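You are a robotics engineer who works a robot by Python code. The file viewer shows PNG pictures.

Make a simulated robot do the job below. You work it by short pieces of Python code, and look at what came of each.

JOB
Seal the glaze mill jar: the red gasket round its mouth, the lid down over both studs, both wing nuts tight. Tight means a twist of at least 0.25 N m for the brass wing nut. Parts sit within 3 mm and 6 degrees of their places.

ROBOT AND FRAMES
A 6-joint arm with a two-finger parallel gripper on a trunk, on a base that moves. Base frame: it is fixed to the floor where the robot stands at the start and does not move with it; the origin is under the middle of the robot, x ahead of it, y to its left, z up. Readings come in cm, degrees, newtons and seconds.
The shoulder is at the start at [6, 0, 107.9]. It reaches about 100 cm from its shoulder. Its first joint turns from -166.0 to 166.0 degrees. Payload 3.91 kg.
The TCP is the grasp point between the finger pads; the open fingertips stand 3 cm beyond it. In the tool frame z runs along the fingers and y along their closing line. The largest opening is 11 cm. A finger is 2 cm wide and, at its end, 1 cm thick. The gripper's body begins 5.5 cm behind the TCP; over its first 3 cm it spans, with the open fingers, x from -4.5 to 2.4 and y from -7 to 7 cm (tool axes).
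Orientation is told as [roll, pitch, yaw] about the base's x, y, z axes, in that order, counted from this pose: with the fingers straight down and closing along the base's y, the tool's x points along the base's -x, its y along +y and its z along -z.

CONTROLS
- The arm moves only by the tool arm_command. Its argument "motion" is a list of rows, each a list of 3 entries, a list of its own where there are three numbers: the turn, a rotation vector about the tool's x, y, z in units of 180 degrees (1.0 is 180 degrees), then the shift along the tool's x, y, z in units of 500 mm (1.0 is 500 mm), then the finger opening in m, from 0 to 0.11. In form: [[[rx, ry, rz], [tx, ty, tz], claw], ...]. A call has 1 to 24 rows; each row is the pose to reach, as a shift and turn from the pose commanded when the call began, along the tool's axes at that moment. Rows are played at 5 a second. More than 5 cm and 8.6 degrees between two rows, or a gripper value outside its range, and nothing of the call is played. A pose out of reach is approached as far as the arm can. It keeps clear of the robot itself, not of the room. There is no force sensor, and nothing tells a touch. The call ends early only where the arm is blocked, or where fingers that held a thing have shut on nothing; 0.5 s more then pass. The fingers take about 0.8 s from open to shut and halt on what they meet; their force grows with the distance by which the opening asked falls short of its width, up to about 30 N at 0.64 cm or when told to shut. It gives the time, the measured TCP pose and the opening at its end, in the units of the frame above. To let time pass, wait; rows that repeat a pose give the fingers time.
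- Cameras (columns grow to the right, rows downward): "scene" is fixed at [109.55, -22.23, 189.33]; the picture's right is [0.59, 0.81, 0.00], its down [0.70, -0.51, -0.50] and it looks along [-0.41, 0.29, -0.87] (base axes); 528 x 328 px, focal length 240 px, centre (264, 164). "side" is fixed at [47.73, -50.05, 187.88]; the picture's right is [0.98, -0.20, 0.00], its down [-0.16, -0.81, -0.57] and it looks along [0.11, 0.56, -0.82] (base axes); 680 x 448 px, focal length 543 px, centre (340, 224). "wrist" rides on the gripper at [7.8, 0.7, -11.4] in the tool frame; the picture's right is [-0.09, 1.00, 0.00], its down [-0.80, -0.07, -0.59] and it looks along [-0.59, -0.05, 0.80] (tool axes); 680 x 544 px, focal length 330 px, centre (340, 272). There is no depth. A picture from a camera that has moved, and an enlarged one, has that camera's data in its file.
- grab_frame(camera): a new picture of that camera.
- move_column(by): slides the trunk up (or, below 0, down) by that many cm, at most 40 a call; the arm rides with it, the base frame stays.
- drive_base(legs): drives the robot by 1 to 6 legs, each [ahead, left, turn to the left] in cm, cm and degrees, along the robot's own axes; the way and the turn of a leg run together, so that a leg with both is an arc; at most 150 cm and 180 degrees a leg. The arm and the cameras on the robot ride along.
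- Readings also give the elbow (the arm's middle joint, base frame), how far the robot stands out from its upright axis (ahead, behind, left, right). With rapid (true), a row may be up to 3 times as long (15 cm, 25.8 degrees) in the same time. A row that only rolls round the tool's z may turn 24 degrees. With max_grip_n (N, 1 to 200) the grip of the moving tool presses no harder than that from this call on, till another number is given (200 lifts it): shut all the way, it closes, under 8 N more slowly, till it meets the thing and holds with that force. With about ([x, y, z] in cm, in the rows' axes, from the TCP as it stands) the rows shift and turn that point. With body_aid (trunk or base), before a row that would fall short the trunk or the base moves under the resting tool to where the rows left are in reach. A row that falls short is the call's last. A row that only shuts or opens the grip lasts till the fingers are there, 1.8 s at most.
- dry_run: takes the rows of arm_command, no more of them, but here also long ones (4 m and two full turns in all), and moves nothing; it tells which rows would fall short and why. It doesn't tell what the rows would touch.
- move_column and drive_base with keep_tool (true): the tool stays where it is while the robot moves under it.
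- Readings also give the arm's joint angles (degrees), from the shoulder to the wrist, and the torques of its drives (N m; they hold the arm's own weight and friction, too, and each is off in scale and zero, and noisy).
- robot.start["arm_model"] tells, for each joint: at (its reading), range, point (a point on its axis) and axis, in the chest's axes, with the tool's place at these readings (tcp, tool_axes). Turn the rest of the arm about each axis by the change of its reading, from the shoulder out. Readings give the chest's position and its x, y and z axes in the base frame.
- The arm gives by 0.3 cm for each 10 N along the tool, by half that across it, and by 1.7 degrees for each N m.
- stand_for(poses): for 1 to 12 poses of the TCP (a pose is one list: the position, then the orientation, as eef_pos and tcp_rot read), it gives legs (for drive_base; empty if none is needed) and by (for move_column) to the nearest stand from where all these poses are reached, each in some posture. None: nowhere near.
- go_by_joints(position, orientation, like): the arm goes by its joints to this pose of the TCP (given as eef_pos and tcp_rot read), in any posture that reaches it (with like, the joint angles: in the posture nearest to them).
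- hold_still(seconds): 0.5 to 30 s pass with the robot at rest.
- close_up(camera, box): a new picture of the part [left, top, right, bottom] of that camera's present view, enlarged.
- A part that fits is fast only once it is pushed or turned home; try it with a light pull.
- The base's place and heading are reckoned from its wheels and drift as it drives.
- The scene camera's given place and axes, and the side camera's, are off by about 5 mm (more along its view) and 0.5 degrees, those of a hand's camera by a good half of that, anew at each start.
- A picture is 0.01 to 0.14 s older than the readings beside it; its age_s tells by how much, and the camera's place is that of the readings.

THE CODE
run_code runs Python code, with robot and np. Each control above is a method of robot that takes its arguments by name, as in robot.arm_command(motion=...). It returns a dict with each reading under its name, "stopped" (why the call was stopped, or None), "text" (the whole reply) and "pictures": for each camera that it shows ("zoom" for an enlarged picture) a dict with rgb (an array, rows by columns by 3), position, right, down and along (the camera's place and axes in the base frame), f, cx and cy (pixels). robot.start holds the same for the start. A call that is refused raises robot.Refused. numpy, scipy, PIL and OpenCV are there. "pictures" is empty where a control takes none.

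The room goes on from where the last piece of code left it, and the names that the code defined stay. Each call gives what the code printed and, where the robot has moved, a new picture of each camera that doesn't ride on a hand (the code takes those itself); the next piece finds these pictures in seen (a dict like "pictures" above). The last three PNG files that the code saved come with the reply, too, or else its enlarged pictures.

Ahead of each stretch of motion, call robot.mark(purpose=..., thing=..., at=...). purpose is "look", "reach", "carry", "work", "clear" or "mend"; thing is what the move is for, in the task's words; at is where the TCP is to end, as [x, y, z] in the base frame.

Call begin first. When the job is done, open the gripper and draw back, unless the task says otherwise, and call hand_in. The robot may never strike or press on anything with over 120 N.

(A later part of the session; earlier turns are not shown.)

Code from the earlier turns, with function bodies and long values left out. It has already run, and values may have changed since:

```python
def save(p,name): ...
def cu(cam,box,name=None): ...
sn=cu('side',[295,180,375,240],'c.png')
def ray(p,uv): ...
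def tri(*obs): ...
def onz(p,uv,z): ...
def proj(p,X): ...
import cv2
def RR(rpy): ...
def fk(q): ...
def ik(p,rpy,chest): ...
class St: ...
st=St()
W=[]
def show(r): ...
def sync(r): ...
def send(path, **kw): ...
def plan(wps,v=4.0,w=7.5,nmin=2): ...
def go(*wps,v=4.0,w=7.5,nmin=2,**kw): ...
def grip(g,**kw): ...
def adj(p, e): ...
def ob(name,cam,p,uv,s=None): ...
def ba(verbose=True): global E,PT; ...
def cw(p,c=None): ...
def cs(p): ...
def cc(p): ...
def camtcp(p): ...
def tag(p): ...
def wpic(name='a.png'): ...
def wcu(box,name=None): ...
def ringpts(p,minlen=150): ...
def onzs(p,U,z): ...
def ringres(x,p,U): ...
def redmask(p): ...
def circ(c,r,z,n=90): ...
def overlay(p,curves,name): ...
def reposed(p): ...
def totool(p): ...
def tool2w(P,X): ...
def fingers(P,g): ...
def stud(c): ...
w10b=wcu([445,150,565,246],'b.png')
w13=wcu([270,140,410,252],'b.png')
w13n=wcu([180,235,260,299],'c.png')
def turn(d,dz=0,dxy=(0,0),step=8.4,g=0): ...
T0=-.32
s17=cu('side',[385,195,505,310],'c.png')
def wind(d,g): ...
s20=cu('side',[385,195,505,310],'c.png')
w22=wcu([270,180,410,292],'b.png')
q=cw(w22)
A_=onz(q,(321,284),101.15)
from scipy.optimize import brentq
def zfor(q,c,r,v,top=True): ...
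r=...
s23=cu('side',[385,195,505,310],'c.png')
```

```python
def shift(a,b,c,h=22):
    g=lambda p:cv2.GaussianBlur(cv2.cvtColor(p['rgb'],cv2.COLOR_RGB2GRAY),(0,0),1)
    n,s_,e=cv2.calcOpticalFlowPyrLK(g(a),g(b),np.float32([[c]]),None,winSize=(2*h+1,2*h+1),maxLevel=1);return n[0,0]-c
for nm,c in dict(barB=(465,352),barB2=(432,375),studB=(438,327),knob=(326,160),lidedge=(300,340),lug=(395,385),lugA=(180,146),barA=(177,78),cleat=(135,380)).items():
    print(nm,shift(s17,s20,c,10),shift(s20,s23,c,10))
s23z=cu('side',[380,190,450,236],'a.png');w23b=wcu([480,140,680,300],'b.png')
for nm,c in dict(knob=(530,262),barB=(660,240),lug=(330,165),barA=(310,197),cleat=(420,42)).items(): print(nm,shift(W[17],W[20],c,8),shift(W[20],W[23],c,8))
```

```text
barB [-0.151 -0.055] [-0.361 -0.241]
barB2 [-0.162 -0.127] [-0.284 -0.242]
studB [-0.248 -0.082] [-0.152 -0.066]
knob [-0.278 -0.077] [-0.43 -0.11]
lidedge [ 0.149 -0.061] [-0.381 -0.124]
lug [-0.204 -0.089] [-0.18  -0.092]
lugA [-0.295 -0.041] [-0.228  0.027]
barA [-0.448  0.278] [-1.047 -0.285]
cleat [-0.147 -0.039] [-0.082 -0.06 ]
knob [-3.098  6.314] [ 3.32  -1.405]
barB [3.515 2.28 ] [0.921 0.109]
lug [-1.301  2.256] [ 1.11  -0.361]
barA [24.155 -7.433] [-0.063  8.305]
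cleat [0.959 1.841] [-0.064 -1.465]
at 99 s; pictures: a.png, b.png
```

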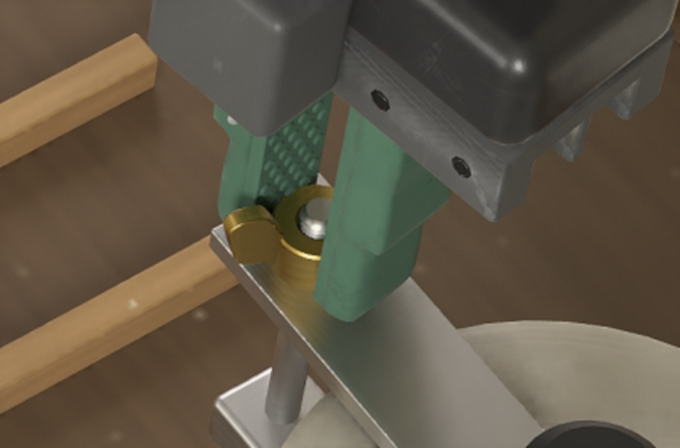

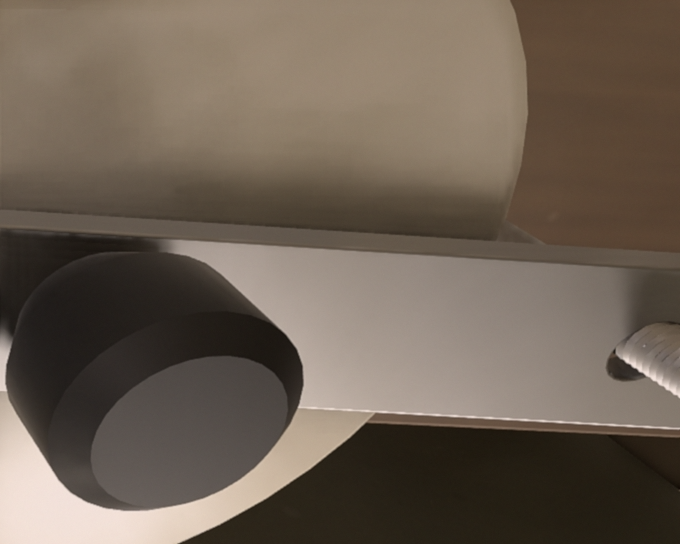

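```python
robot.mark(purpose='work',thing='brass wing nut',at=[75.08,8.45,103.2])
send([[75.03,8.73,103.2,0,0,-150.2,5.6]])
wind(247,5.6)
r=grip(0);wcu([270,180,410,292],'a.png')
assert r['finger_gap']>3.5
def tilt():
    s_=cu('side',[385,195,505,310]);d=shift(s23,s_,(465,352),10)-shift(s23,s_,(395,385),10);print('  far end px',d);return -d[1]
for k in range(7):
    r=turn(35.2,-.01)
    if tilt()>1 or abs(r['joint torques'][6]-T0)>.13 or r['stopped'] or r['finger_gap']<3.5: break
wpic(None);w24=wcu([270,180,410,292],'b.png');s24=cu('side',[385,195,505,310],'c.png')
```

```text
t 100.1 pos [75.22, 8.35, 103.14] rot [0.1, -0.1, -150.3] gap 5.57 stopped None
  q [-18.2, 33.4, 0.0, 87.4, -0.2, 59.3, 168.4] tau [0.33, -21.91, 0.22, -9.94, -0.67, -0.12, -0.33] chest [21.52, -0.06, 107.75]
t 103.2 pos [75.2, 8.34, 103.15] rot [0.4, -0.2, 96.6] gap 5.57 stopped None
  q [-18.0, 33.4, 0.0, 87.3, 0.2, 59.5, -78.8] tau [-0.65, -22.13, 0.36, -9.15, -0.77, 0.07, -0.32] chest [21.53, -0.05, 107.75]
t 104.3 pos [75.22, 8.31, 103.11] rot [0.4, 0.0, 96.6] gap 4.04 stopped None
  q [-18.0, 33.5, 0.0, 87.2, 0.1, 59.6, -78.8] tau [-0.59, -22.49, 0.22, -9.5, -0.64, 0.15, -0.3] chest [21.54, -0.07, 107.75]
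t 105.7 pos [75.18, 8.31, 103.1] rot [0.3, 0.0, 61.7] gap 4.04 stopped None
  q [-18.0, 33.4, 0.0, 87.4, 0.3, 59.4, -43.8] tau [-0.58, -22.46, 0.29, -9.04, -0.62, 0.16, -0.3] chest [21.55, -0.07, 107.75]
  far end px [-0.126 -0.104]
t 107.0 pos [75.11, 8.42, 103.12] rot [0.3, 0.2, 26.0] gap 4.04 stopped None
  q [-18.0, 33.4, 0.0, 87.4, 0.4, 59.3, -8.3] tau [-1.73, -22.32, 0.21, -10.73, -0.41, -0.25, -0.31] chest [21.52, -0.1, 107.75]
  far end px [0.027 0.052]
t 108.3 pos [75.1, 8.46, 103.1] rot [0.3, 0.2, -8.7] gap 4.04 stopped None
  q [-18.0, 33.4, 0.0, 87.5, 0.4, 59.1, 26.3] tau [0.43, -22.47, 0.31, -10.7, -0.9, -0.23, -0.32] chest [21.5, -0.05, 107.75]
  far end px [-0.043 -0.02 ]
t 109.6 pos [75.08, 8.5, 103.11] rot [0.2, 0.1, -44.1] gap 4.04 stopped None
  q [-18.1, 33.4, 0.0, 87.5, 0.3, 58.9, 61.9] tau [0.9, -22.22, 0.3, -10.93, -0.97, -0.1, -0.33] chest [21.51, -0.04, 107.75]
  far end px [-0.168 -0.19 ]
t 110.9 pos [75.12, 8.52, 103.1] rot [0.1, 0.1, -79.0] gap 4.04 stopped None
  q [-18.2, 33.5, 0.0, 87.5, 0.1, 58.8, 97.1] tau [0.87, -20.78, 0.15, -9.74, -0.92, -0.37, -0.3] chest [21.49, -0.05, 107.75]
  far end px [-0.179 -0.26 ]
t 112.2 pos [75.12, 8.58, 103.18] rot [0.2, 0.1, -114.4] gap 4.04 stopped None
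  q [-18.1, 33.4, 0.0, 87.6, 0.0, 58.8, 132.4] tau [2.13, -22.37, 0.13, -9.24, -0.94, 0.36, -0.28] chest [21.54, -0.02, 107.75]
  far end px [ 0.354 -0.715]
t 113.5 pos [75.14, 8.55, 103.17] rot [0.1, 0.0, -149.7] gap 4.04 stopped None
  q [-18.2, 33.4, 0.0, 87.7, -0.1, 58.7, 167.9] tau [0.9, -22.68, 0.34, -8.12, -0.75, 0.77, -0.29] chest [21.57, -0.04, 107.75]
  far end px [ 1.379 -2.212]
W 24 cmd [  75.03    8.73  103.13    0.      0.   -149.6 ] camtcp [ 75.172   8.535 103.074] [   0.186    0.182 -149.744]
at 113 s; pictures: scene, side, a.png, b.png, c.png
```

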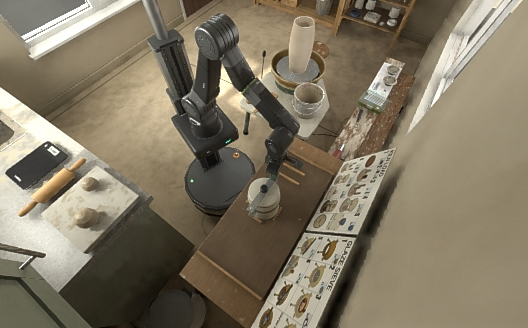

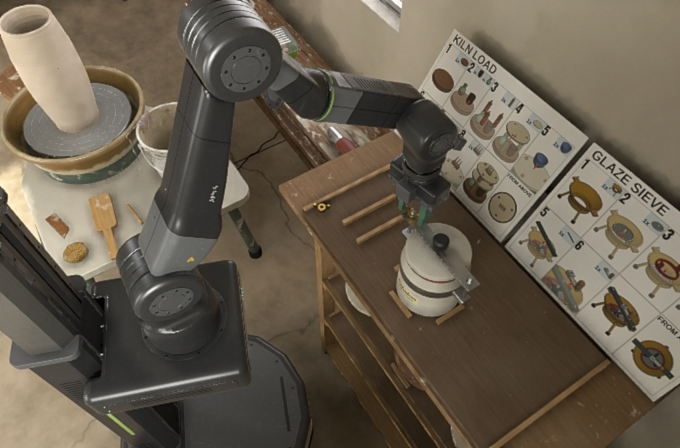

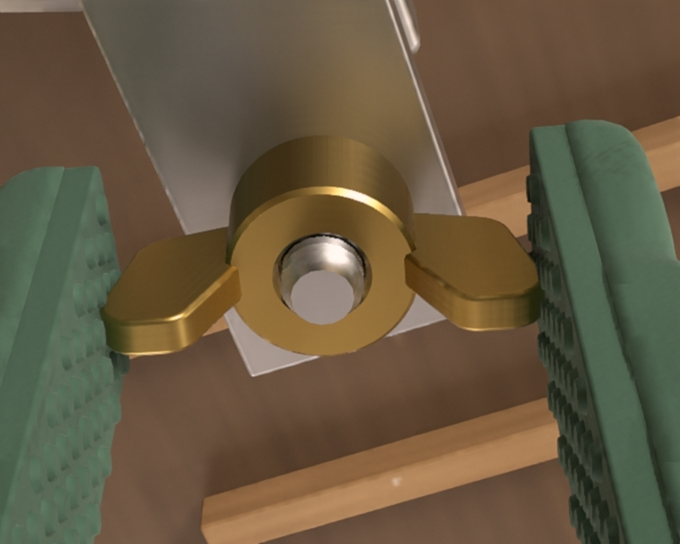

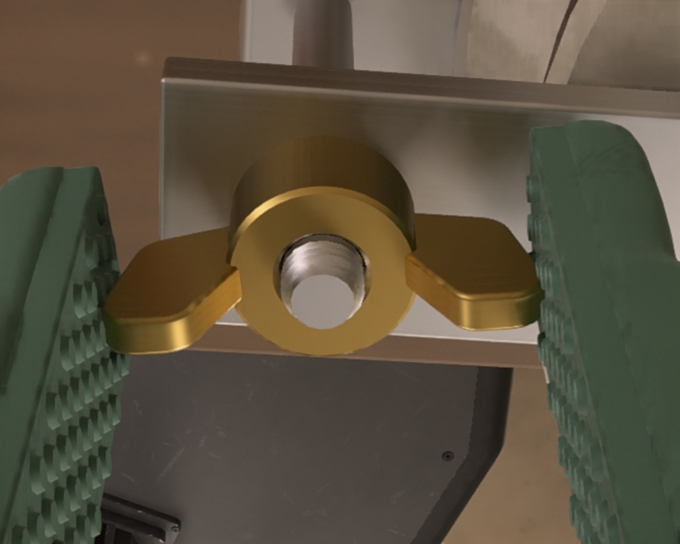

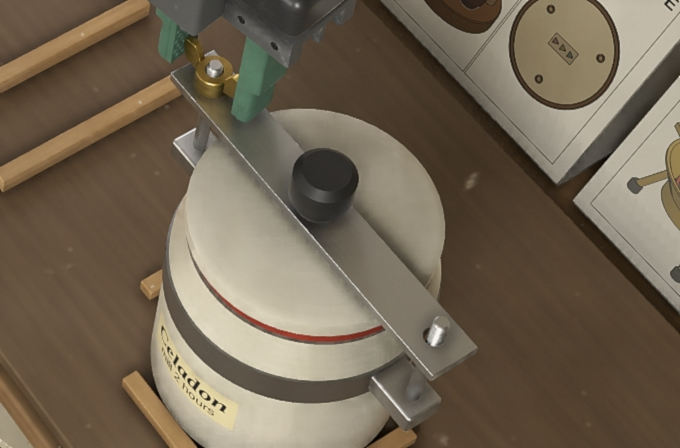

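```python
ob('n1','w13',w13n,(315.5,276),2);ob('A','w13',w13,(315,283),3);ba(False);print(PT['n1'],PT['A'],PT['B'],E['wrist'])
robot.mark(purpose='clear',thing='brass wing nut',at=[75.08,8.45,107])
grip(5.4)
robot.mark(purpose='reach',thing='second wing nut',at=[59.55,25.45,86.45])
go([75.03,8.73,107,0,0,-149.6,5.4],[66,19,106,0,0,-75,4],[59.8,25.5,96,0,0,-22,3],[59.55,25.75,90,0,0,-17.3,2.8],w=8.2)
wpic();w25=wcu([270,130,430,258],'b.png')
```

```text
[59.501 25.48  84.208] [ 75.078   8.441 101.127] [ 81.407  -8.015 101.163] [ 0.128 -0.168  0.224  0.039  0.222  0.37 ]
t 114.3 pos [75.17, 8.42, 103.2] rot [-0.3, -0.1, -149.8] gap 5.46 stopped None
  q [-18.0, 33.6, 0.0, 87.2, 0.3, 59.4, 167.5] tau [0.37, -21.76, 0.23, -10.05, -0.64, 0.04, -0.34] chest [21.52, -0.07, 107.75]
t 119.3 pos [59.67, 25.74, 90.05] rot [0.2, 0.0, -17.3] gap 2.85 stopped None
  q [-48.0, 41.6, 0.0, 104.8, 0.2, 33.5, 65.0] tau [-0.33, -21.35, 0.29, -5.55, -0.47, 0.06, -0.3] chest [21.57, -0.12, 107.73]
W 25 cmd [ 59.55  25.75  90.     0.     0.   -17.3 ] camtcp [59.575 25.704 89.927] [  0.083   0.014 -17.218]
at 119 s; pictures: scene, side, a.png, b.png
```

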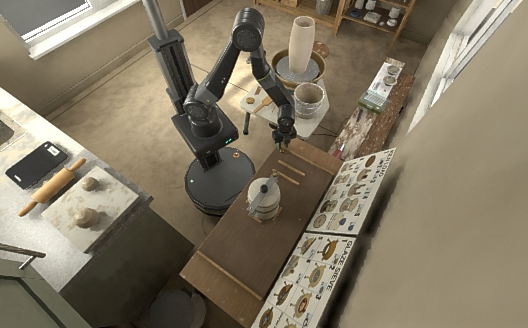

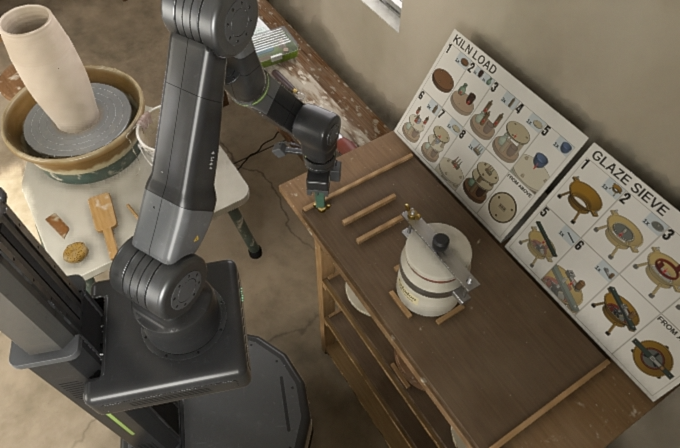

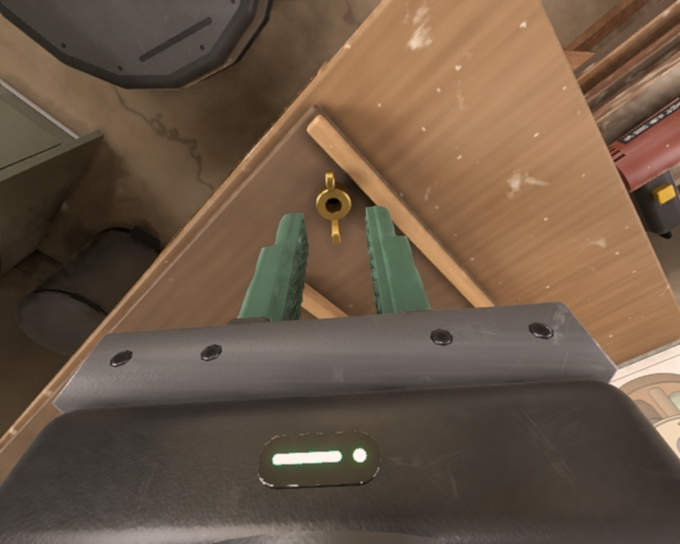

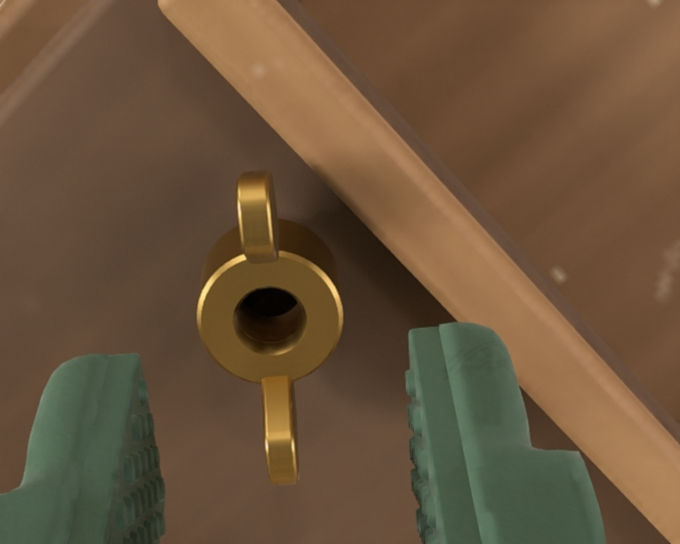

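```python
OFF=np.array([0.05,-.08,-.02,.1,0,.05])
for p in (W[25],w25): reposed(p)
q=cw(w25);N=onz(q,(270,321),84.13);print(N,W[25]['pose'])
a,b=onz(q,(254,172),84.75),onz(q,(284,484),84.75);print(np.degrees(np.arctan2(*(b-a)[1::-1])))
print('dia',np.linalg.norm(onz(q,(197,318),84.13)-onz(q,(344,318),84.13)))
print('rail corner',tri((cw(W[25]),(307,130)),(cs(sn),(118,222))),tri((cw(W[25]),(307,130)),(cw(w13n,'w13'),(388,457))))
for zr in (83.6,83.9):
    a,b=onz(q,(165,15),zr),onz(q,(670,540),zr);d=(b-a)/np.linalg.norm(b-a);n_=np.array([-d[1],d[0],0]);print('rail edge distance',(a-N)@n_,np.degrees(np.arctan2(n_[1],n_[0])))
T=totool(q);print('finger',[onz(T,uv,3.05) for uv in[(409,330),(440,326),(475,324),(492,330)]])
for yaw in(-17.3,-30,-40):
  for g in(2.3,2.6):
    R=RR([0,0,yaw]);print(yaw,g,max((R@[x,g/2+1,0])@n_ for x in(-1,1)))
```

```text
[59.655 25.514 84.13 ] [ 59.61   25.693  89.984   0.119   0.003 -17.254]
-18.164321602310505
dia 1.9214808398531193
rail corner (array([55.565, 25.814, 83.7  ]), array([0.03, 0.03])) (array([55.559, 25.771, 83.716]), array([0.059, 0.059]))
rail edge distance 1.6677195785361303 111.14176714199094
rail edge distance 1.7355133615521248 111.14176714199095
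finger [array([0.954, 1.498, 3.05 ]), array([0.969, 1.838, 3.05 ]), array([0.956, 2.221, 3.05 ]), array([0.867, 2.406, 3.05 ])]
-17.3 2.3 2.305685871654985
-17.3 2.6 2.423171938924597
-30 2.3 2.127601189723246
-30 2.6 2.2217105254802707
-40 2.3 1.9135013320956793
-40 2.6 1.9858979416800642
at 119 s; pictures: none, as the robot has not moved
```

```python
robot.mark(purpose='reach',thing='second wing nut',at=[59.65,25.5,87.15])
go([59.6,25.6,88.6,0,0,62,5.3],[59.6,25.58,87.17,0,0,72,5.3],w=8.2,v=2)
wpic();w26=wcu([270,170,410,282],'b.png')
for p in (W[26],w26): reposed(p)
T=totool(cw(w26));zt=W[26]['pose'][2]-84.13;print(zt)
overlay(T,[circ([0,0],.94,zt),circ([0,0],.47,zt)],'c.png')
```

```text
t 122.3 pos [59.65, 25.5, 87.17] rot [0.0, 0.3, 71.7] gap 5.35 stopped None
  q [-47.7, 45.6, 0.0, 104.9, -0.1, 29.7, -24.1] tau [0.42, -23.38, 0.17, -4.18, -0.43, -0.13, -0.29] chest [21.58, -0.11, 107.73]
W 26 cmd [59.6  25.58 87.17  0.    0.   72.  ] camtcp [59.708 25.311 87.051] [-0.003  0.361 71.77 ]
3.002249942475501
at 122 s; pictures: scene, side, a.png, b.png, c.png
```

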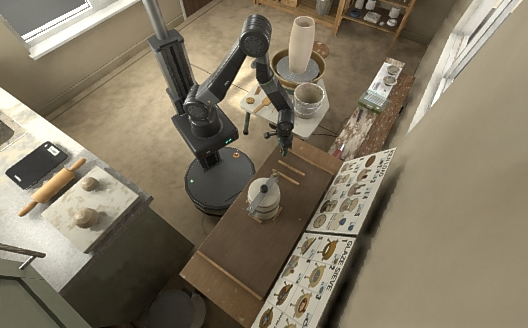

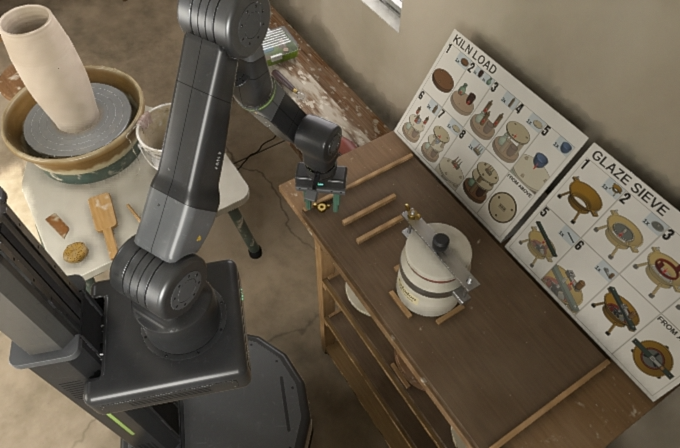

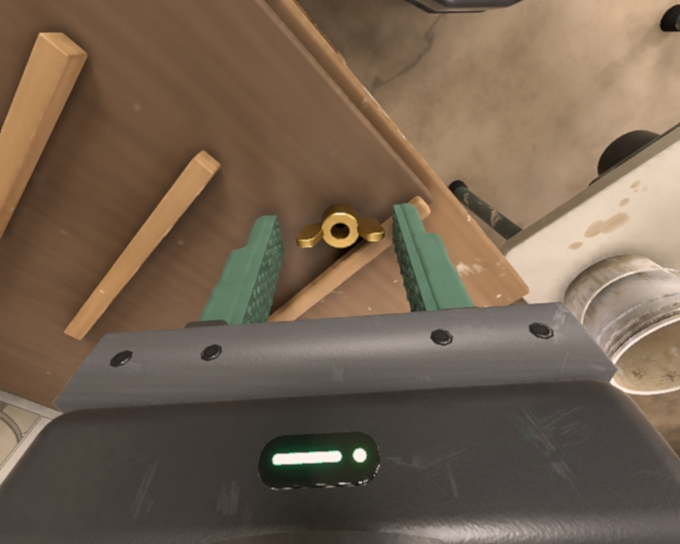

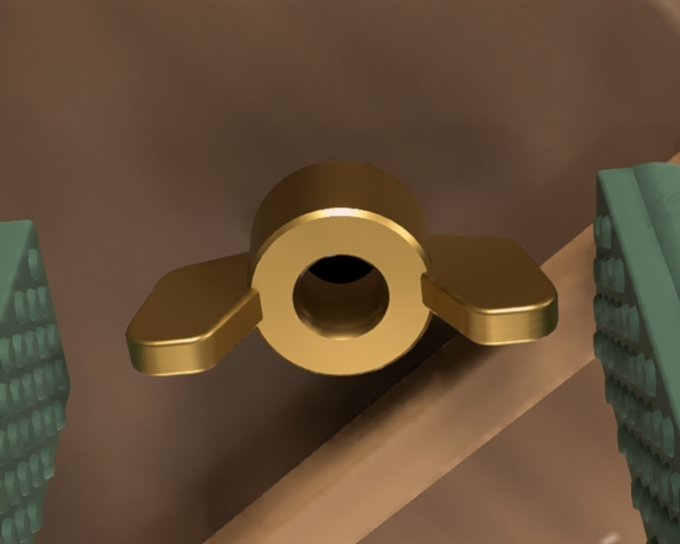

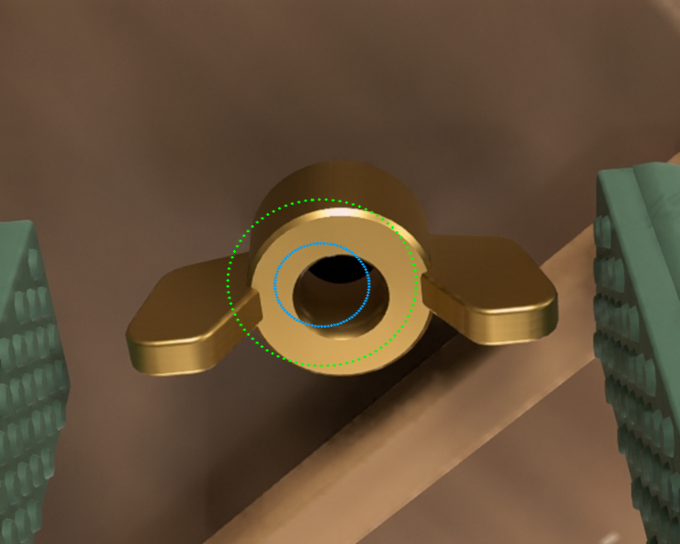

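```python
d=onz(T,(341,296),zt);d[2]=0;d=RR(st.rpy)@d;print(d)
p_=st.p+d
r=send([[*p_,0,0,72,4.8],[*p_,0,0,72,0]])
assert 3.7<r['finger_gap']<4.4
robot.mark(purpose='carry',thing='second wing nut',at=[81.4,-8.0,104.2])
go([60.3,24.6,98,0,0,80,0],[69,11,110.3,0,0,120,0],[80.6,-6.4,110.3,0,0,162,0],[81.38,-7.68,108,0,0,167,0],w=8.2)
wpic();w27=wcu([270,150,410,262],'b.png');s27=cu('side',[420,240,520,320],'c.png')
```

```text
[-0.127  0.184  0.   ]
t 123.3 pos [59.43, 25.61, 87.31] rot [0.0, 0.0, 71.6] gap 4.07 stopped None
  q [-48.1, 45.4, 0.0, 105.2, 0.0, 29.3, -23.7] tau [-0.29, -22.22, 0.17, -5.05, -0.48, 0.07, -0.32] chest [21.58, -0.12, 107.73]
t 127.6 pos [81.13, -7.81, 107.96] rot [-0.2, -0.1, 166.7] gap 4.07 stopped None
  q [1.1, 36.4, 0.0, 73.4, 0.0, 70.2, -168.1] tau [-0.32, -25.63, 0.13, -10.84, -0.82, -0.12, -0.3] chest [21.54, -0.12, 107.86]
W 27 cmd [ 81.38  -7.68 108.     0.     0.   167.  ] camtcp [ 81.215  -7.989 107.947] [ -0.028  -0.117 166.863]
at 128 s; pictures: scene, side, a.png, b.png, c.png
```

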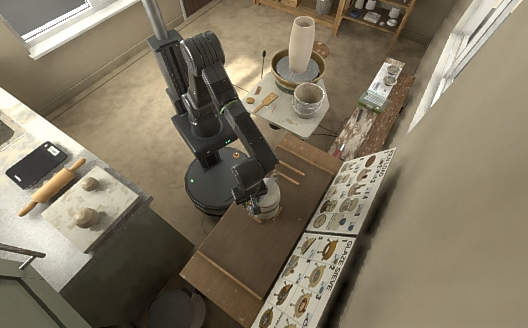

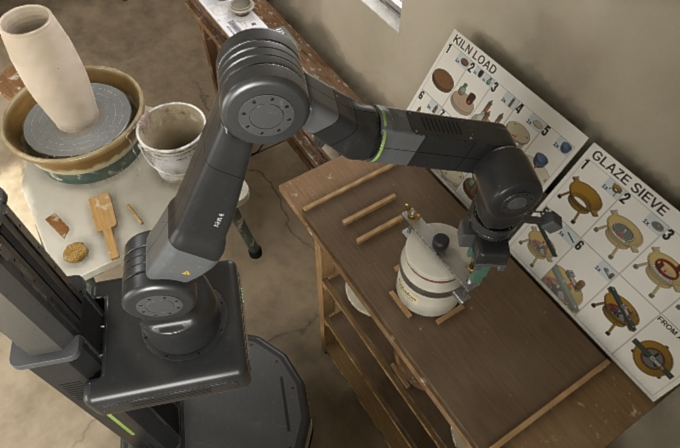

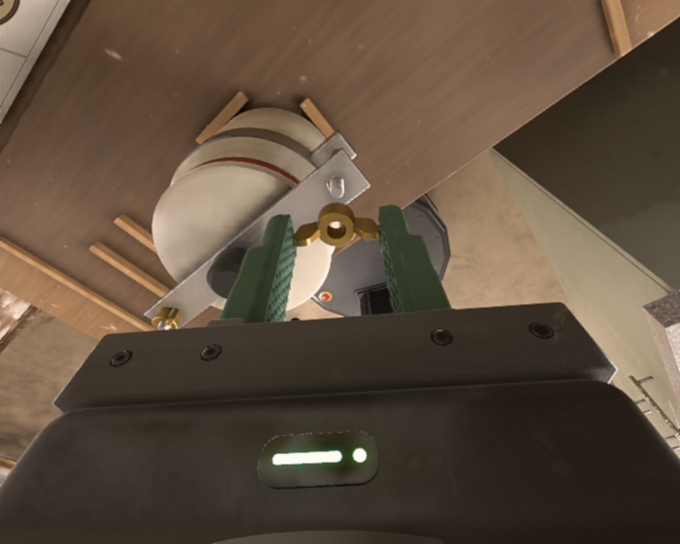

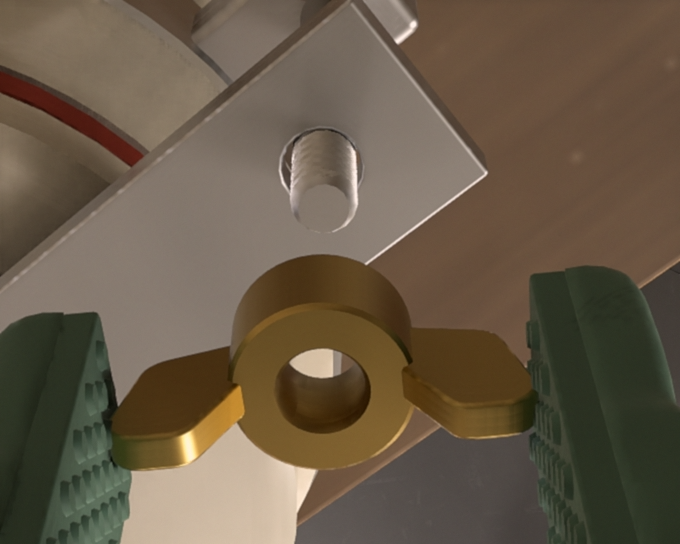

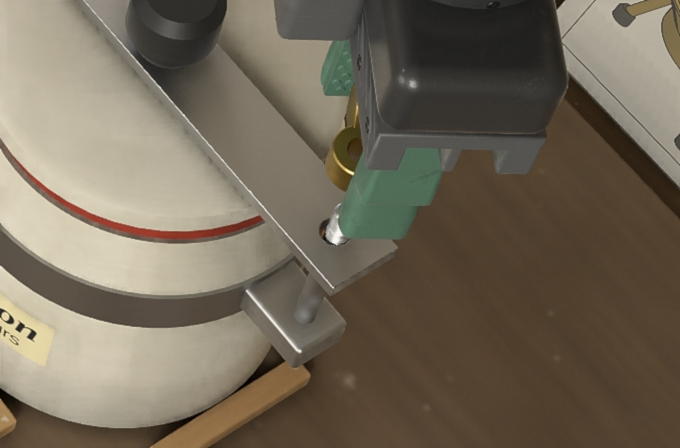

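```python
OFF=np.array([-.15,-.25,-.02,-.1,-.1,-.2])
for p in (W[27],w27): reposed(p)
q=cw(w27);Bs=onz(q,(324,208.5),101.16);nt=onz(totool(q),(322.5,390),3.07);nb=tool2w(W[27]['pose'],nt+[0,0,1.2])
print('stud',Bs,PT['B'],'nut in tool',nt,'nut bottom',nb)
d=(Bs-nb)[:2];print(d);assert np.linalg.norm(d)<.5
tB=st.p[:2]+d
robot.mark(purpose='carry',thing='second wing nut',at=[81.4,-8.0,104.2])
r=send([[*tB,z,0,0,167,0] for z in(107.1,106.2,105.6,105.2,104.85,104.55)])
wpic(None);w28=wcu([270,170,410,282],'b.png')
```

```text
stud [ 81.403  -7.988 101.16 ] [ 81.407  -8.015 101.163] nut in tool [-0.119 -0.007  3.07 ] nut bottom [ 81.084  -7.872 103.698]
[ 0.319 -0.116]
t 129.3 pos [81.76, -8.15, 105.19] rot [0.0, 0.5, 166.8] gap 4.07 stopped None
  q [1.3, 39.0, 0.0, 74.2, -0.1, 66.4, -168.3] tau [-0.57, -15.67, 0.29, -2.77, 0.13, 1.09, -0.32] chest [21.49, -0.12, 107.88]
W 28 cmd [ 81.699  -7.796 104.55    0.      0.    167.   ] camtcp [ 81.758  -8.193 105.108] [ -0.035   0.463 166.858]
at 129 s; pictures: scene, side, b.png
```

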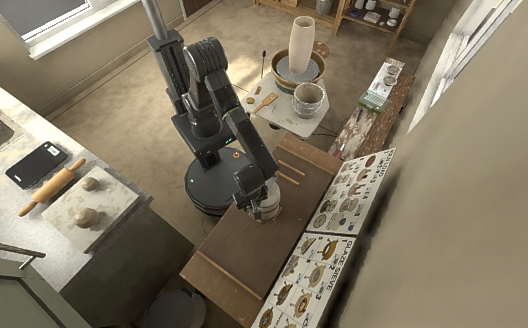

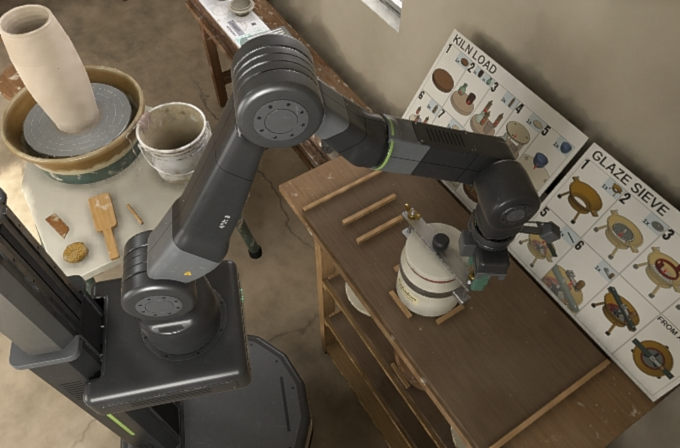

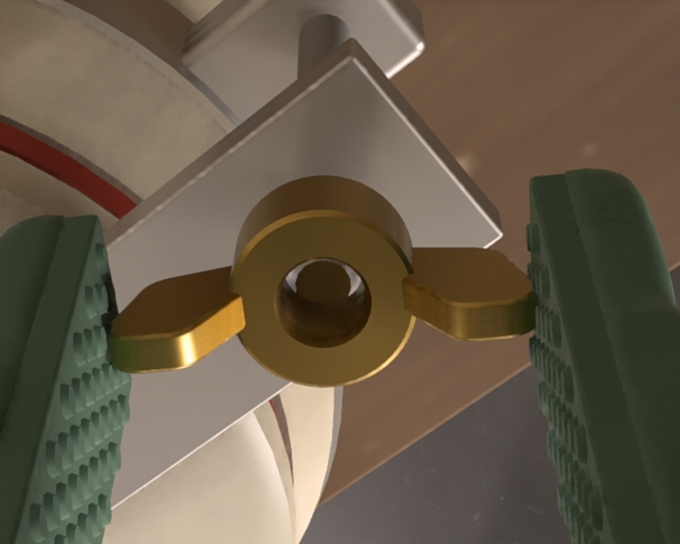

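```python
robot.mark(purpose='mend',thing='second wing nut',at=[81.4,-8.05,104.8])
r=send([[81.58,-7.77,104.75,0,0,167,0],[81.45,-7.74,104.8,0,0,167,0],[81.33,-7.72,104.8,0,0,167,0]])
wpic(None);w29=wcu([270,170,410,282],'b.png');s29=cu('side',[440,260,500,300],'c.png')
```

```text
t 130.1 pos [81.45, -7.98, 104.76] rot [-0.2, 0.2, 166.9] gap 4.07 stopped None
  q [1.3, 38.7, 0.0, 75.2, 0.0, 65.8, -168.2] tau [-0.48, -26.12, 0.36, -8.58, -0.74, 0.86, -0.31] chest [21.58, -0.12, 107.85]
W 29 cmd [ 81.33  -7.72 104.8    0.     0.   167.  ] camtcp [ 81.47   -8.047 104.661] [ -0.057   0.216 166.861]
at 130 s; pictures: scene, side, b.png, c.png
```

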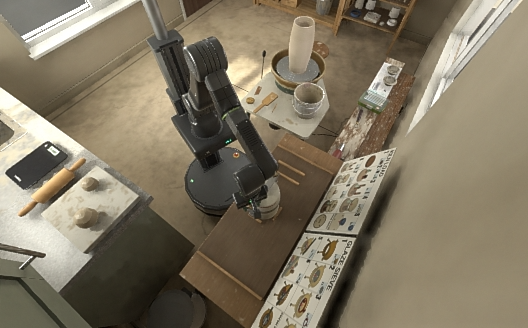

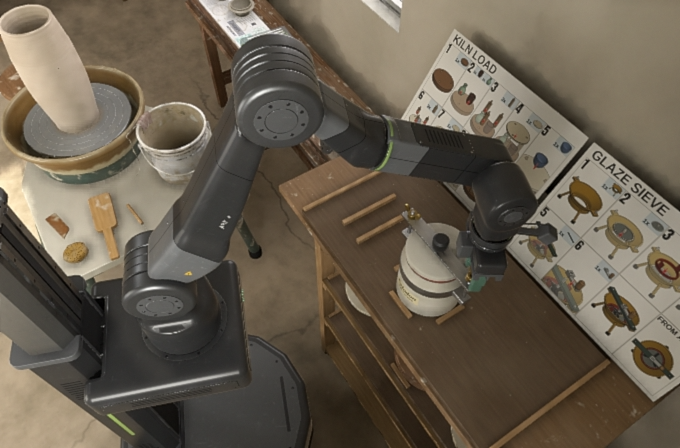

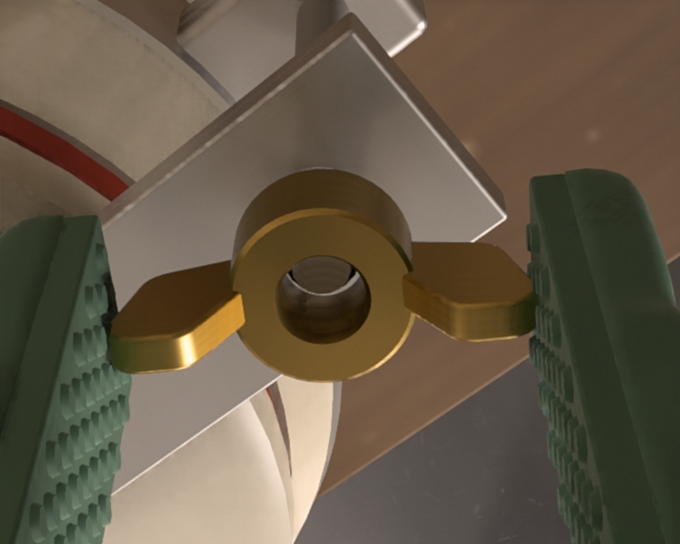

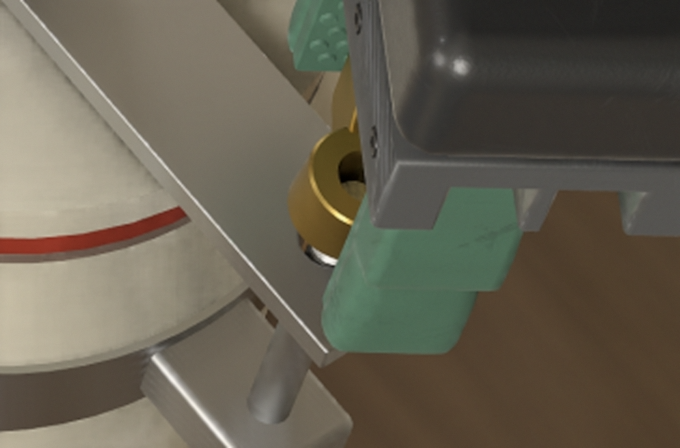

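```python
robot.mark(purpose='carry',thing='second wing nut',at=[81.45,-8.0,104.2])
r=send([[81.34,-7.72,z,0,0,167,0] for z in(104.55,104.3,104.1)])
wpic(None);w30=wcu([270,170,410,282],'b.png')
```

```text
t 130.9 pos [81.3, -7.96, 104.15] rot [0.0, 0.2, 166.8] gap 4.07 stopped None
  q [1.2, 39.2, 0.0, 75.6, -0.1, 65.0, -168.1] tau [0.94, -25.27, 0.26, -8.21, -0.51, 0.65, -0.36] chest [21.57, -0.13, 107.86]
W 30 cmd [ 81.34  -7.72 104.1    0.     0.   167.  ] camtcp [ 81.34   -8.121 104.15 ] [  0.059   0.143 166.889]
at 131 s; pictures: scene, side, b.png
```

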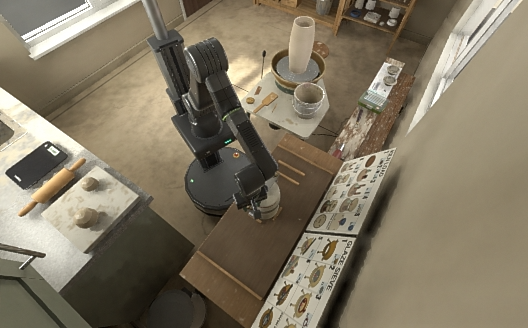

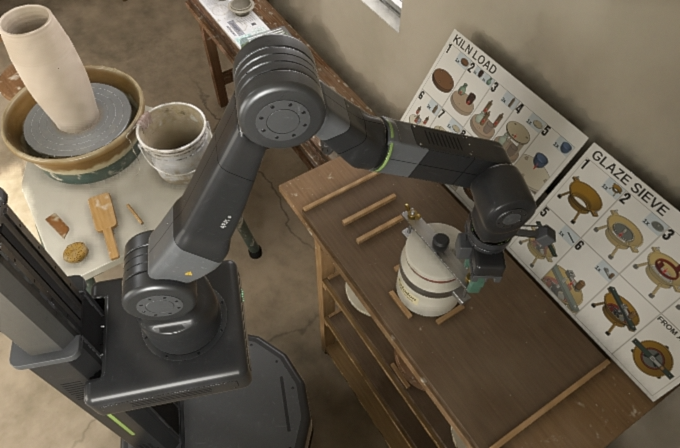

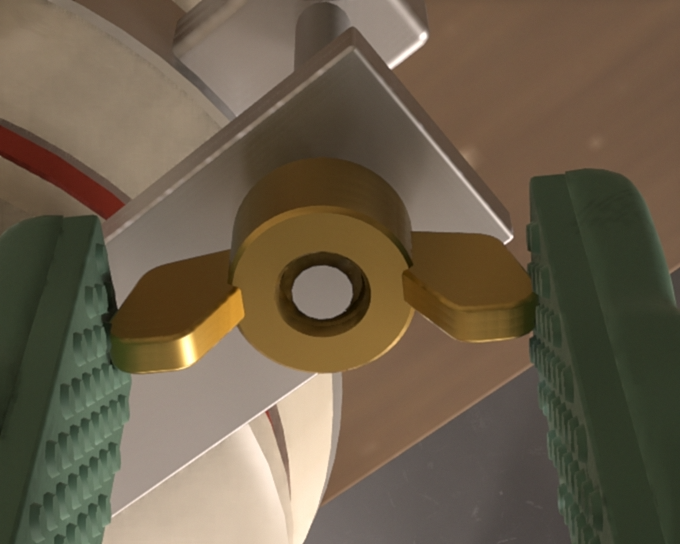

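```python
robot.mark(purpose='work',thing='second wing nut',at=[81.35,-8.0,104.0])
off=np.array([-.1,0,0]);C0=st.p+RR(st.rpy)@off;C1=np.array([81.33,-7.71,103.97])
rows=[]
for k in range(1,41):
    y=167-336*k/40;c=C0+(C1-C0)*np.array([min(1,k/8),min(1,k/8),k/40])
    rows.append([*(c-RR([0,0,y])@off),0,0,y,0])
r=send(rows[:20])
if not r['stopped'] and abs(r['joint torques'][6]-T0)<.13: r=send(rows[20:])
wpic(None);w31=wcu([270,170,410,282],'b.png');s31=cu('side',[385,195,505,310],'c.png')
```

```text
t 135.3 pos [81.44, -7.98, 104.09] rot [0.1, -0.2, -1.0] gap 4.07 stopped None
  q [1.3, 39.2, 0.0, 75.7, 0.1, 64.9, -0.4] tau [0.91, -23.76, 0.35, -8.78, -0.69, 0.54, -0.35] chest [21.55, -0.11, 107.86]
t 139.8 pos [81.39, -7.93, 103.94] rot [0.0, -0.3, -169.2] gap 4.07 stopped None
  q [1.1, 39.5, 0.0, 75.3, -0.1, 65.4, 168.0] tau [-1.25, -26.28, 0.21, -11.04, -0.47, -0.24, -0.3] chest [21.53, -0.14, 107.85]
W 31 cmd [  81.428   -7.691  103.97     0.       0.    -169.   ] camtcp [ 81.438  -8.086 103.919] [  -0.025   -0.283 -169.048]
at 140 s; pictures: scene, side, b.png, c.png
```

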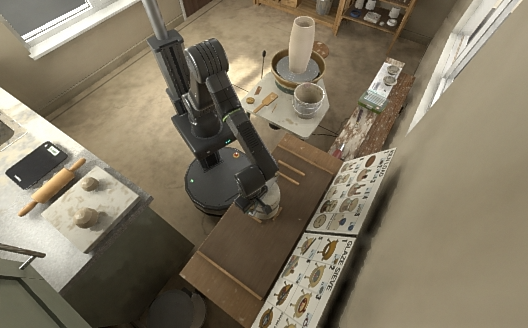

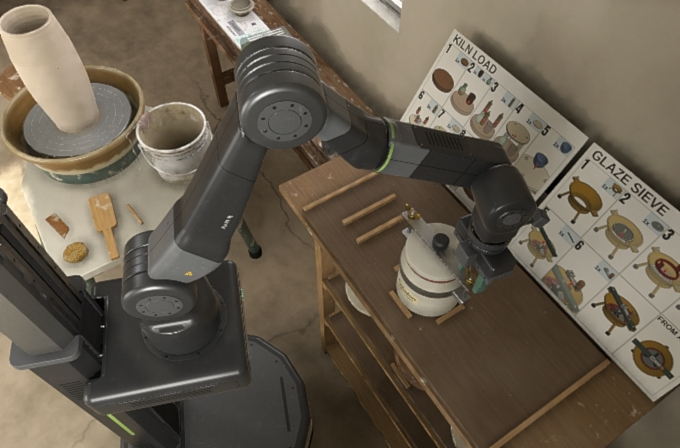

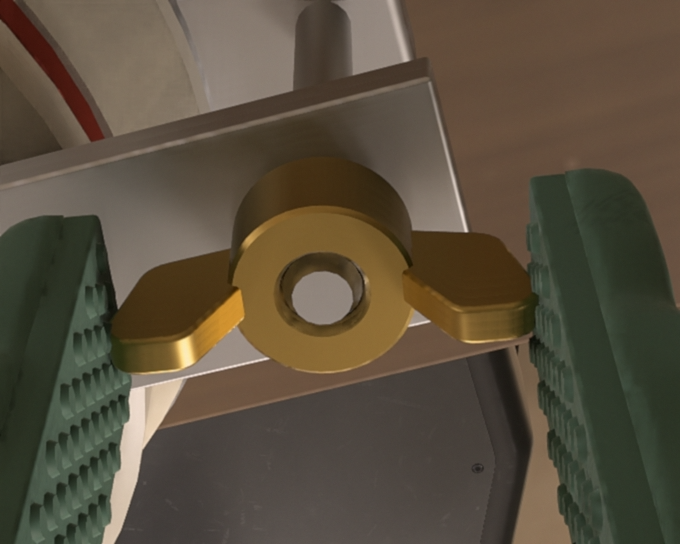

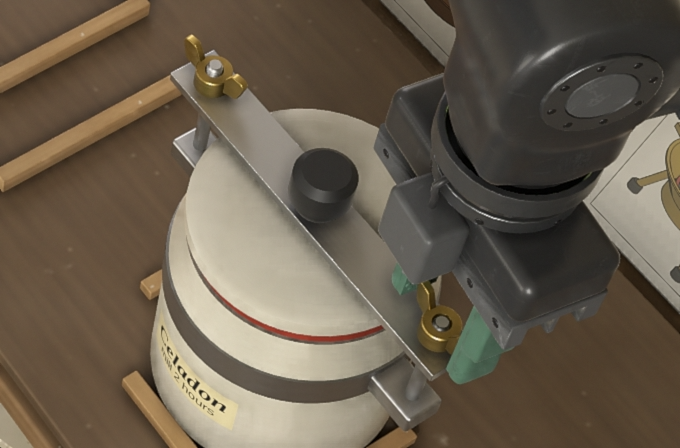

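```python
def roll(d,g=0,step=16):
    n=int(np.ceil(abs(d)/step))+1;wt=np.ones(n);wt[0]=wt[-1]=.5;u=np.cumsum(wt)/wt.sum();y0=st.rpy[2];p0=st.p.copy()
    return send([[*p0,0,0,y0-d*k,g] for k in u])
robot.mark(purpose='work',thing='second wing nut',at=[81.37,-8.0,103.2])
CB=[81.35,-7.70]
send([[*st.p,0,0,-169,5.6],[*CB,103.3,0,0,-163,5.6]])
wind(288,5.6);wcu([270,180,410,292],'a.png')
r=send([[*CB,103.3,0,0,125,0],[*CB,103.24,0,0,120,0]]);assert r['finger_gap']<2
r=roll(289);assert not r['stopped'] and abs(r['joint torques'][6]-T0)<.13
wcu([270,180,410,292],'b.png')
grip(5.6);wind(336,5.6)
r=send([[*CB,103.24,0,0,167,0],[*CB,103.18,0,0,162,0]]);assert r['finger_gap']<2
r=roll(331)
wpic(None);w32=wcu([270,180,410,292],'c.png')
```

```text
t 140.8 pos [81.51, -7.77, 103.21] rot [0.0, -0.3, -163.0] gap 5.57 stopped None
  q [1.1, 39.9, 0.0, 75.8, -0.1, 64.5, 161.8] tau [-0.03, -26.3, 0.32, -10.02, -0.71, -0.12, -0.35] chest [21.55, -0.12, 107.86]
t 144.3 pos [81.43, -7.99, 103.34] rot [-0.2, -0.3, 125.0] gap 5.57 stopped None
  q [1.3, 39.9, 0.0, 75.9, 0.2, 64.3, -126.5] tau [-1.09, -25.05, 0.24, -10.87, -0.77, -0.03, -0.33] chest [21.54, -0.13, 107.86]
t 145.6 pos [81.42, -7.96, 103.34] rot [0.4, -0.1, 120.4] gap 1.67 stopped None
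  q [1.2, 40.0, 0.0, 75.7, 0.1, 64.6, -121.6] tau [-1.08, -24.49, 0.21, -10.29, -0.42, -0.67, -0.28] chest [21.5, -0.14, 107.86]
t 150.0 pos [81.36, -8.01, 103.31] rot [0.1, 0.0, -169.0] gap 1.67 stopped None
  q [1.2, 39.8, 0.0, 76.1, -0.1, 64.0, 167.7] tau [0.65, -26.74, 0.35, -9.71, -0.77, 0.17, -0.3] chest [21.56, -0.11, 107.86]
t 150.7 pos [81.39, -7.97, 103.34] rot [0.0, -0.1, -169.0] gap 5.57 stopped None
  q [1.2, 39.9, 0.0, 76.0, -0.1, 64.1, 167.8] tau [0.04, -25.22, 0.11, -10.66, -0.69, 0.0, -0.35] chest [21.54, -0.12, 107.86]
t 154.7 pos [81.39, -8.03, 103.26] rot [0.1, -0.3, 167.0] gap 5.57 stopped None
  q [1.2, 40.1, 0.0, 75.8, -0.1, 64.4, -168.2] tau [0.52, -26.38, 0.07, -10.1, -0.66, -0.05, -0.3] chest [21.55, -0.12, 107.86]
t 156.1 pos [81.37, -8.02, 103.31] rot [-0.2, -0.3, 162.2] gap 1.8 stopped None
  q [1.4, 40.0, 0.0, 75.8, 0.4, 64.4, -164.0] tau [1.96, -24.39, 0.26, -9.77, -1.02, -0.42, -0.37] chest [21.53, -0.08, 107.86]
t 160.8 pos [81.32, -7.93, 103.21] rot [0.1, 0.0, -169.0] gap 1.8 stopped None
  q [1.2, 39.9, 0.0, 76.3, -0.1, 63.7, 167.7] tau [0.83, -26.93, 0.14, -10.13, -0.84, 0.09, -0.32] chest [21.55, -0.12, 107.86]
W 32 cmd [  81.35   -7.7   103.18    0.      0.   -169.  ] camtcp [ 81.296  -8.111 103.098] [   0.113    0.08  -168.96 ]
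at 161 s; pictures: scene, side, a.png, b.png, c.png
```

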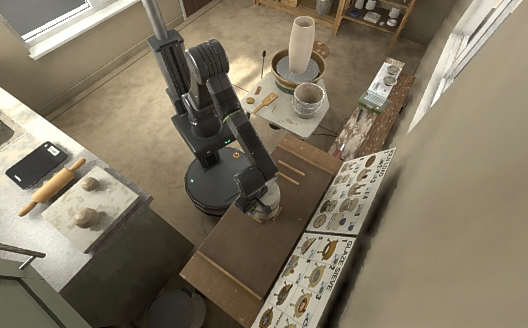

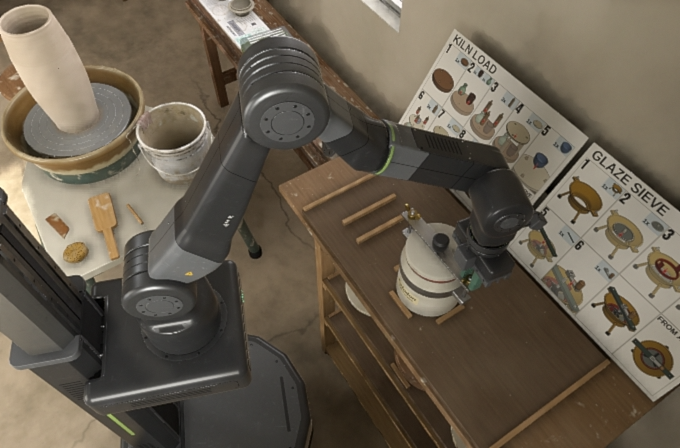

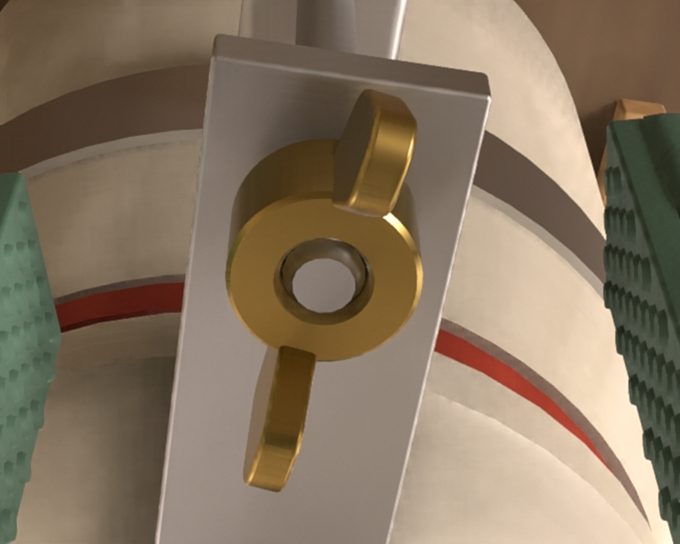

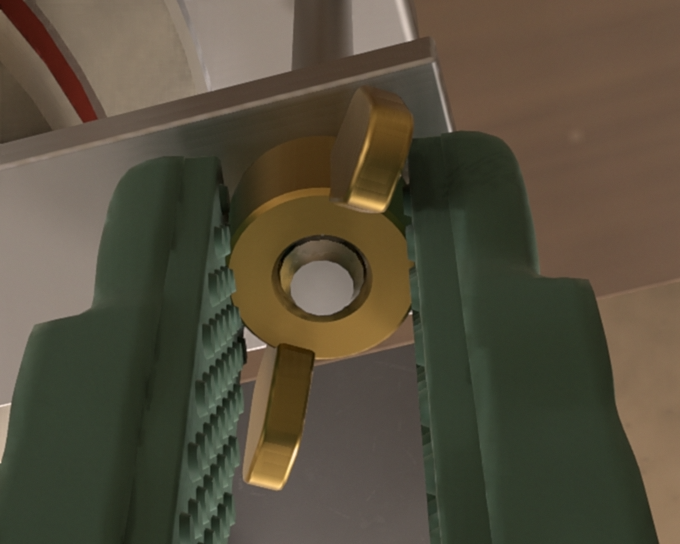

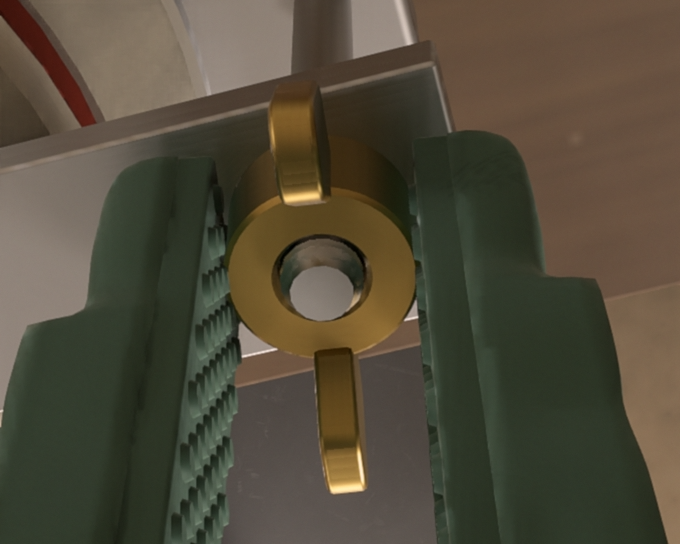

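```python
robot.mark(purpose='work',thing='second wing nut',at=[81.37,-8.0,103.15])
send([[*CB,103.22,0,0,-169,5.6]]);wind(336,5.6)
r=send([[*CB,103.22,0,0,167,0],[*CB,103.16,0,0,162,0]]);assert r['finger_gap']<2
for d in(221,60,50):
    r=roll(d)
    if r['stopped'] or abs(r['joint torques'][6]-T0)>.13: break
wpic(None);w33=wcu([270,180,410,292],'b.png');s33=cu('side',[385,195,505,310],'c.png')
```

```text
t 161.7 pos [81.34, -7.96, 103.29] rot [0.1, 0.0, -169.0] gap 5.59 stopped None
  q [1.1, 39.8, 0.0, 76.1, -0.1, 63.9, 167.8] tau [0.05, -25.27, 0.34, -10.61, -0.69, 0.01, -0.36] chest [21.55, -0.12, 107.86]
t 165.5 pos [81.36, -7.94, 103.21] rot [-0.2, -0.1, 167.2] gap 5.59 stopped None
  q [1.3, 39.9, 0.0, 76.0, 0.3, 64.1, -168.8] tau [0.49, -26.22, 0.28, -10.15, -0.66, -0.17, -0.32] chest [21.54, -0.12, 107.86]
t 166.9 pos [81.32, -7.95, 103.24] rot [-0.2, -0.1, 162.3] gap 1.68 stopped None
  q [1.3, 39.9, 0.0, 76.1, 0.2, 63.9, -163.8] tau [0.89, -24.91, 0.24, -10.01, -0.99, -0.4, -0.37] chest [21.51, -0.09, 107.86]
t 170.2 pos [81.38, -8.08, 103.11] rot [0.0, 0.1, -59.2] gap 1.68 stopped None
  q [1.3, 40.0, 0.0, 76.1, 0.1, 63.8, 57.6] tau [-1.03, -25.89, 0.24, -11.14, -0.63, 0.04, -0.29] chest [21.54, -0.14, 107.86]
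t 171.5 pos [81.36, -7.93, 103.19] rot [0.0, 0.0, -119.1] gap 1.68 stopped None
  q [1.2, 39.9, 0.0, 76.3, -0.1, 63.7, 117.8] tau [-1.88, -26.48, 0.32, -9.87, -0.27, 0.52, -0.25] chest [21.57, -0.16, 107.86]
t 172.8 pos [81.34, -7.9, 103.18] rot [-0.1, -0.2, -169.2] gap 1.68 stopped None
  q [1.2, 40.0, 0.0, 76.0, 0.1, 64.1, 167.8] tau [-0.83, -26.29, 0.16, -11.68, -0.51, -0.42, -0.26] chest [21.53, -0.14, 107.86]
W 33 cmd [  81.35   -7.7   103.16    0.      0.   -169.  ] camtcp [ 81.528  -8.124 102.99 ] [  -0.168   -0.205 -169.062]
at 173 s; pictures: scene, side, b.png, c.png
```

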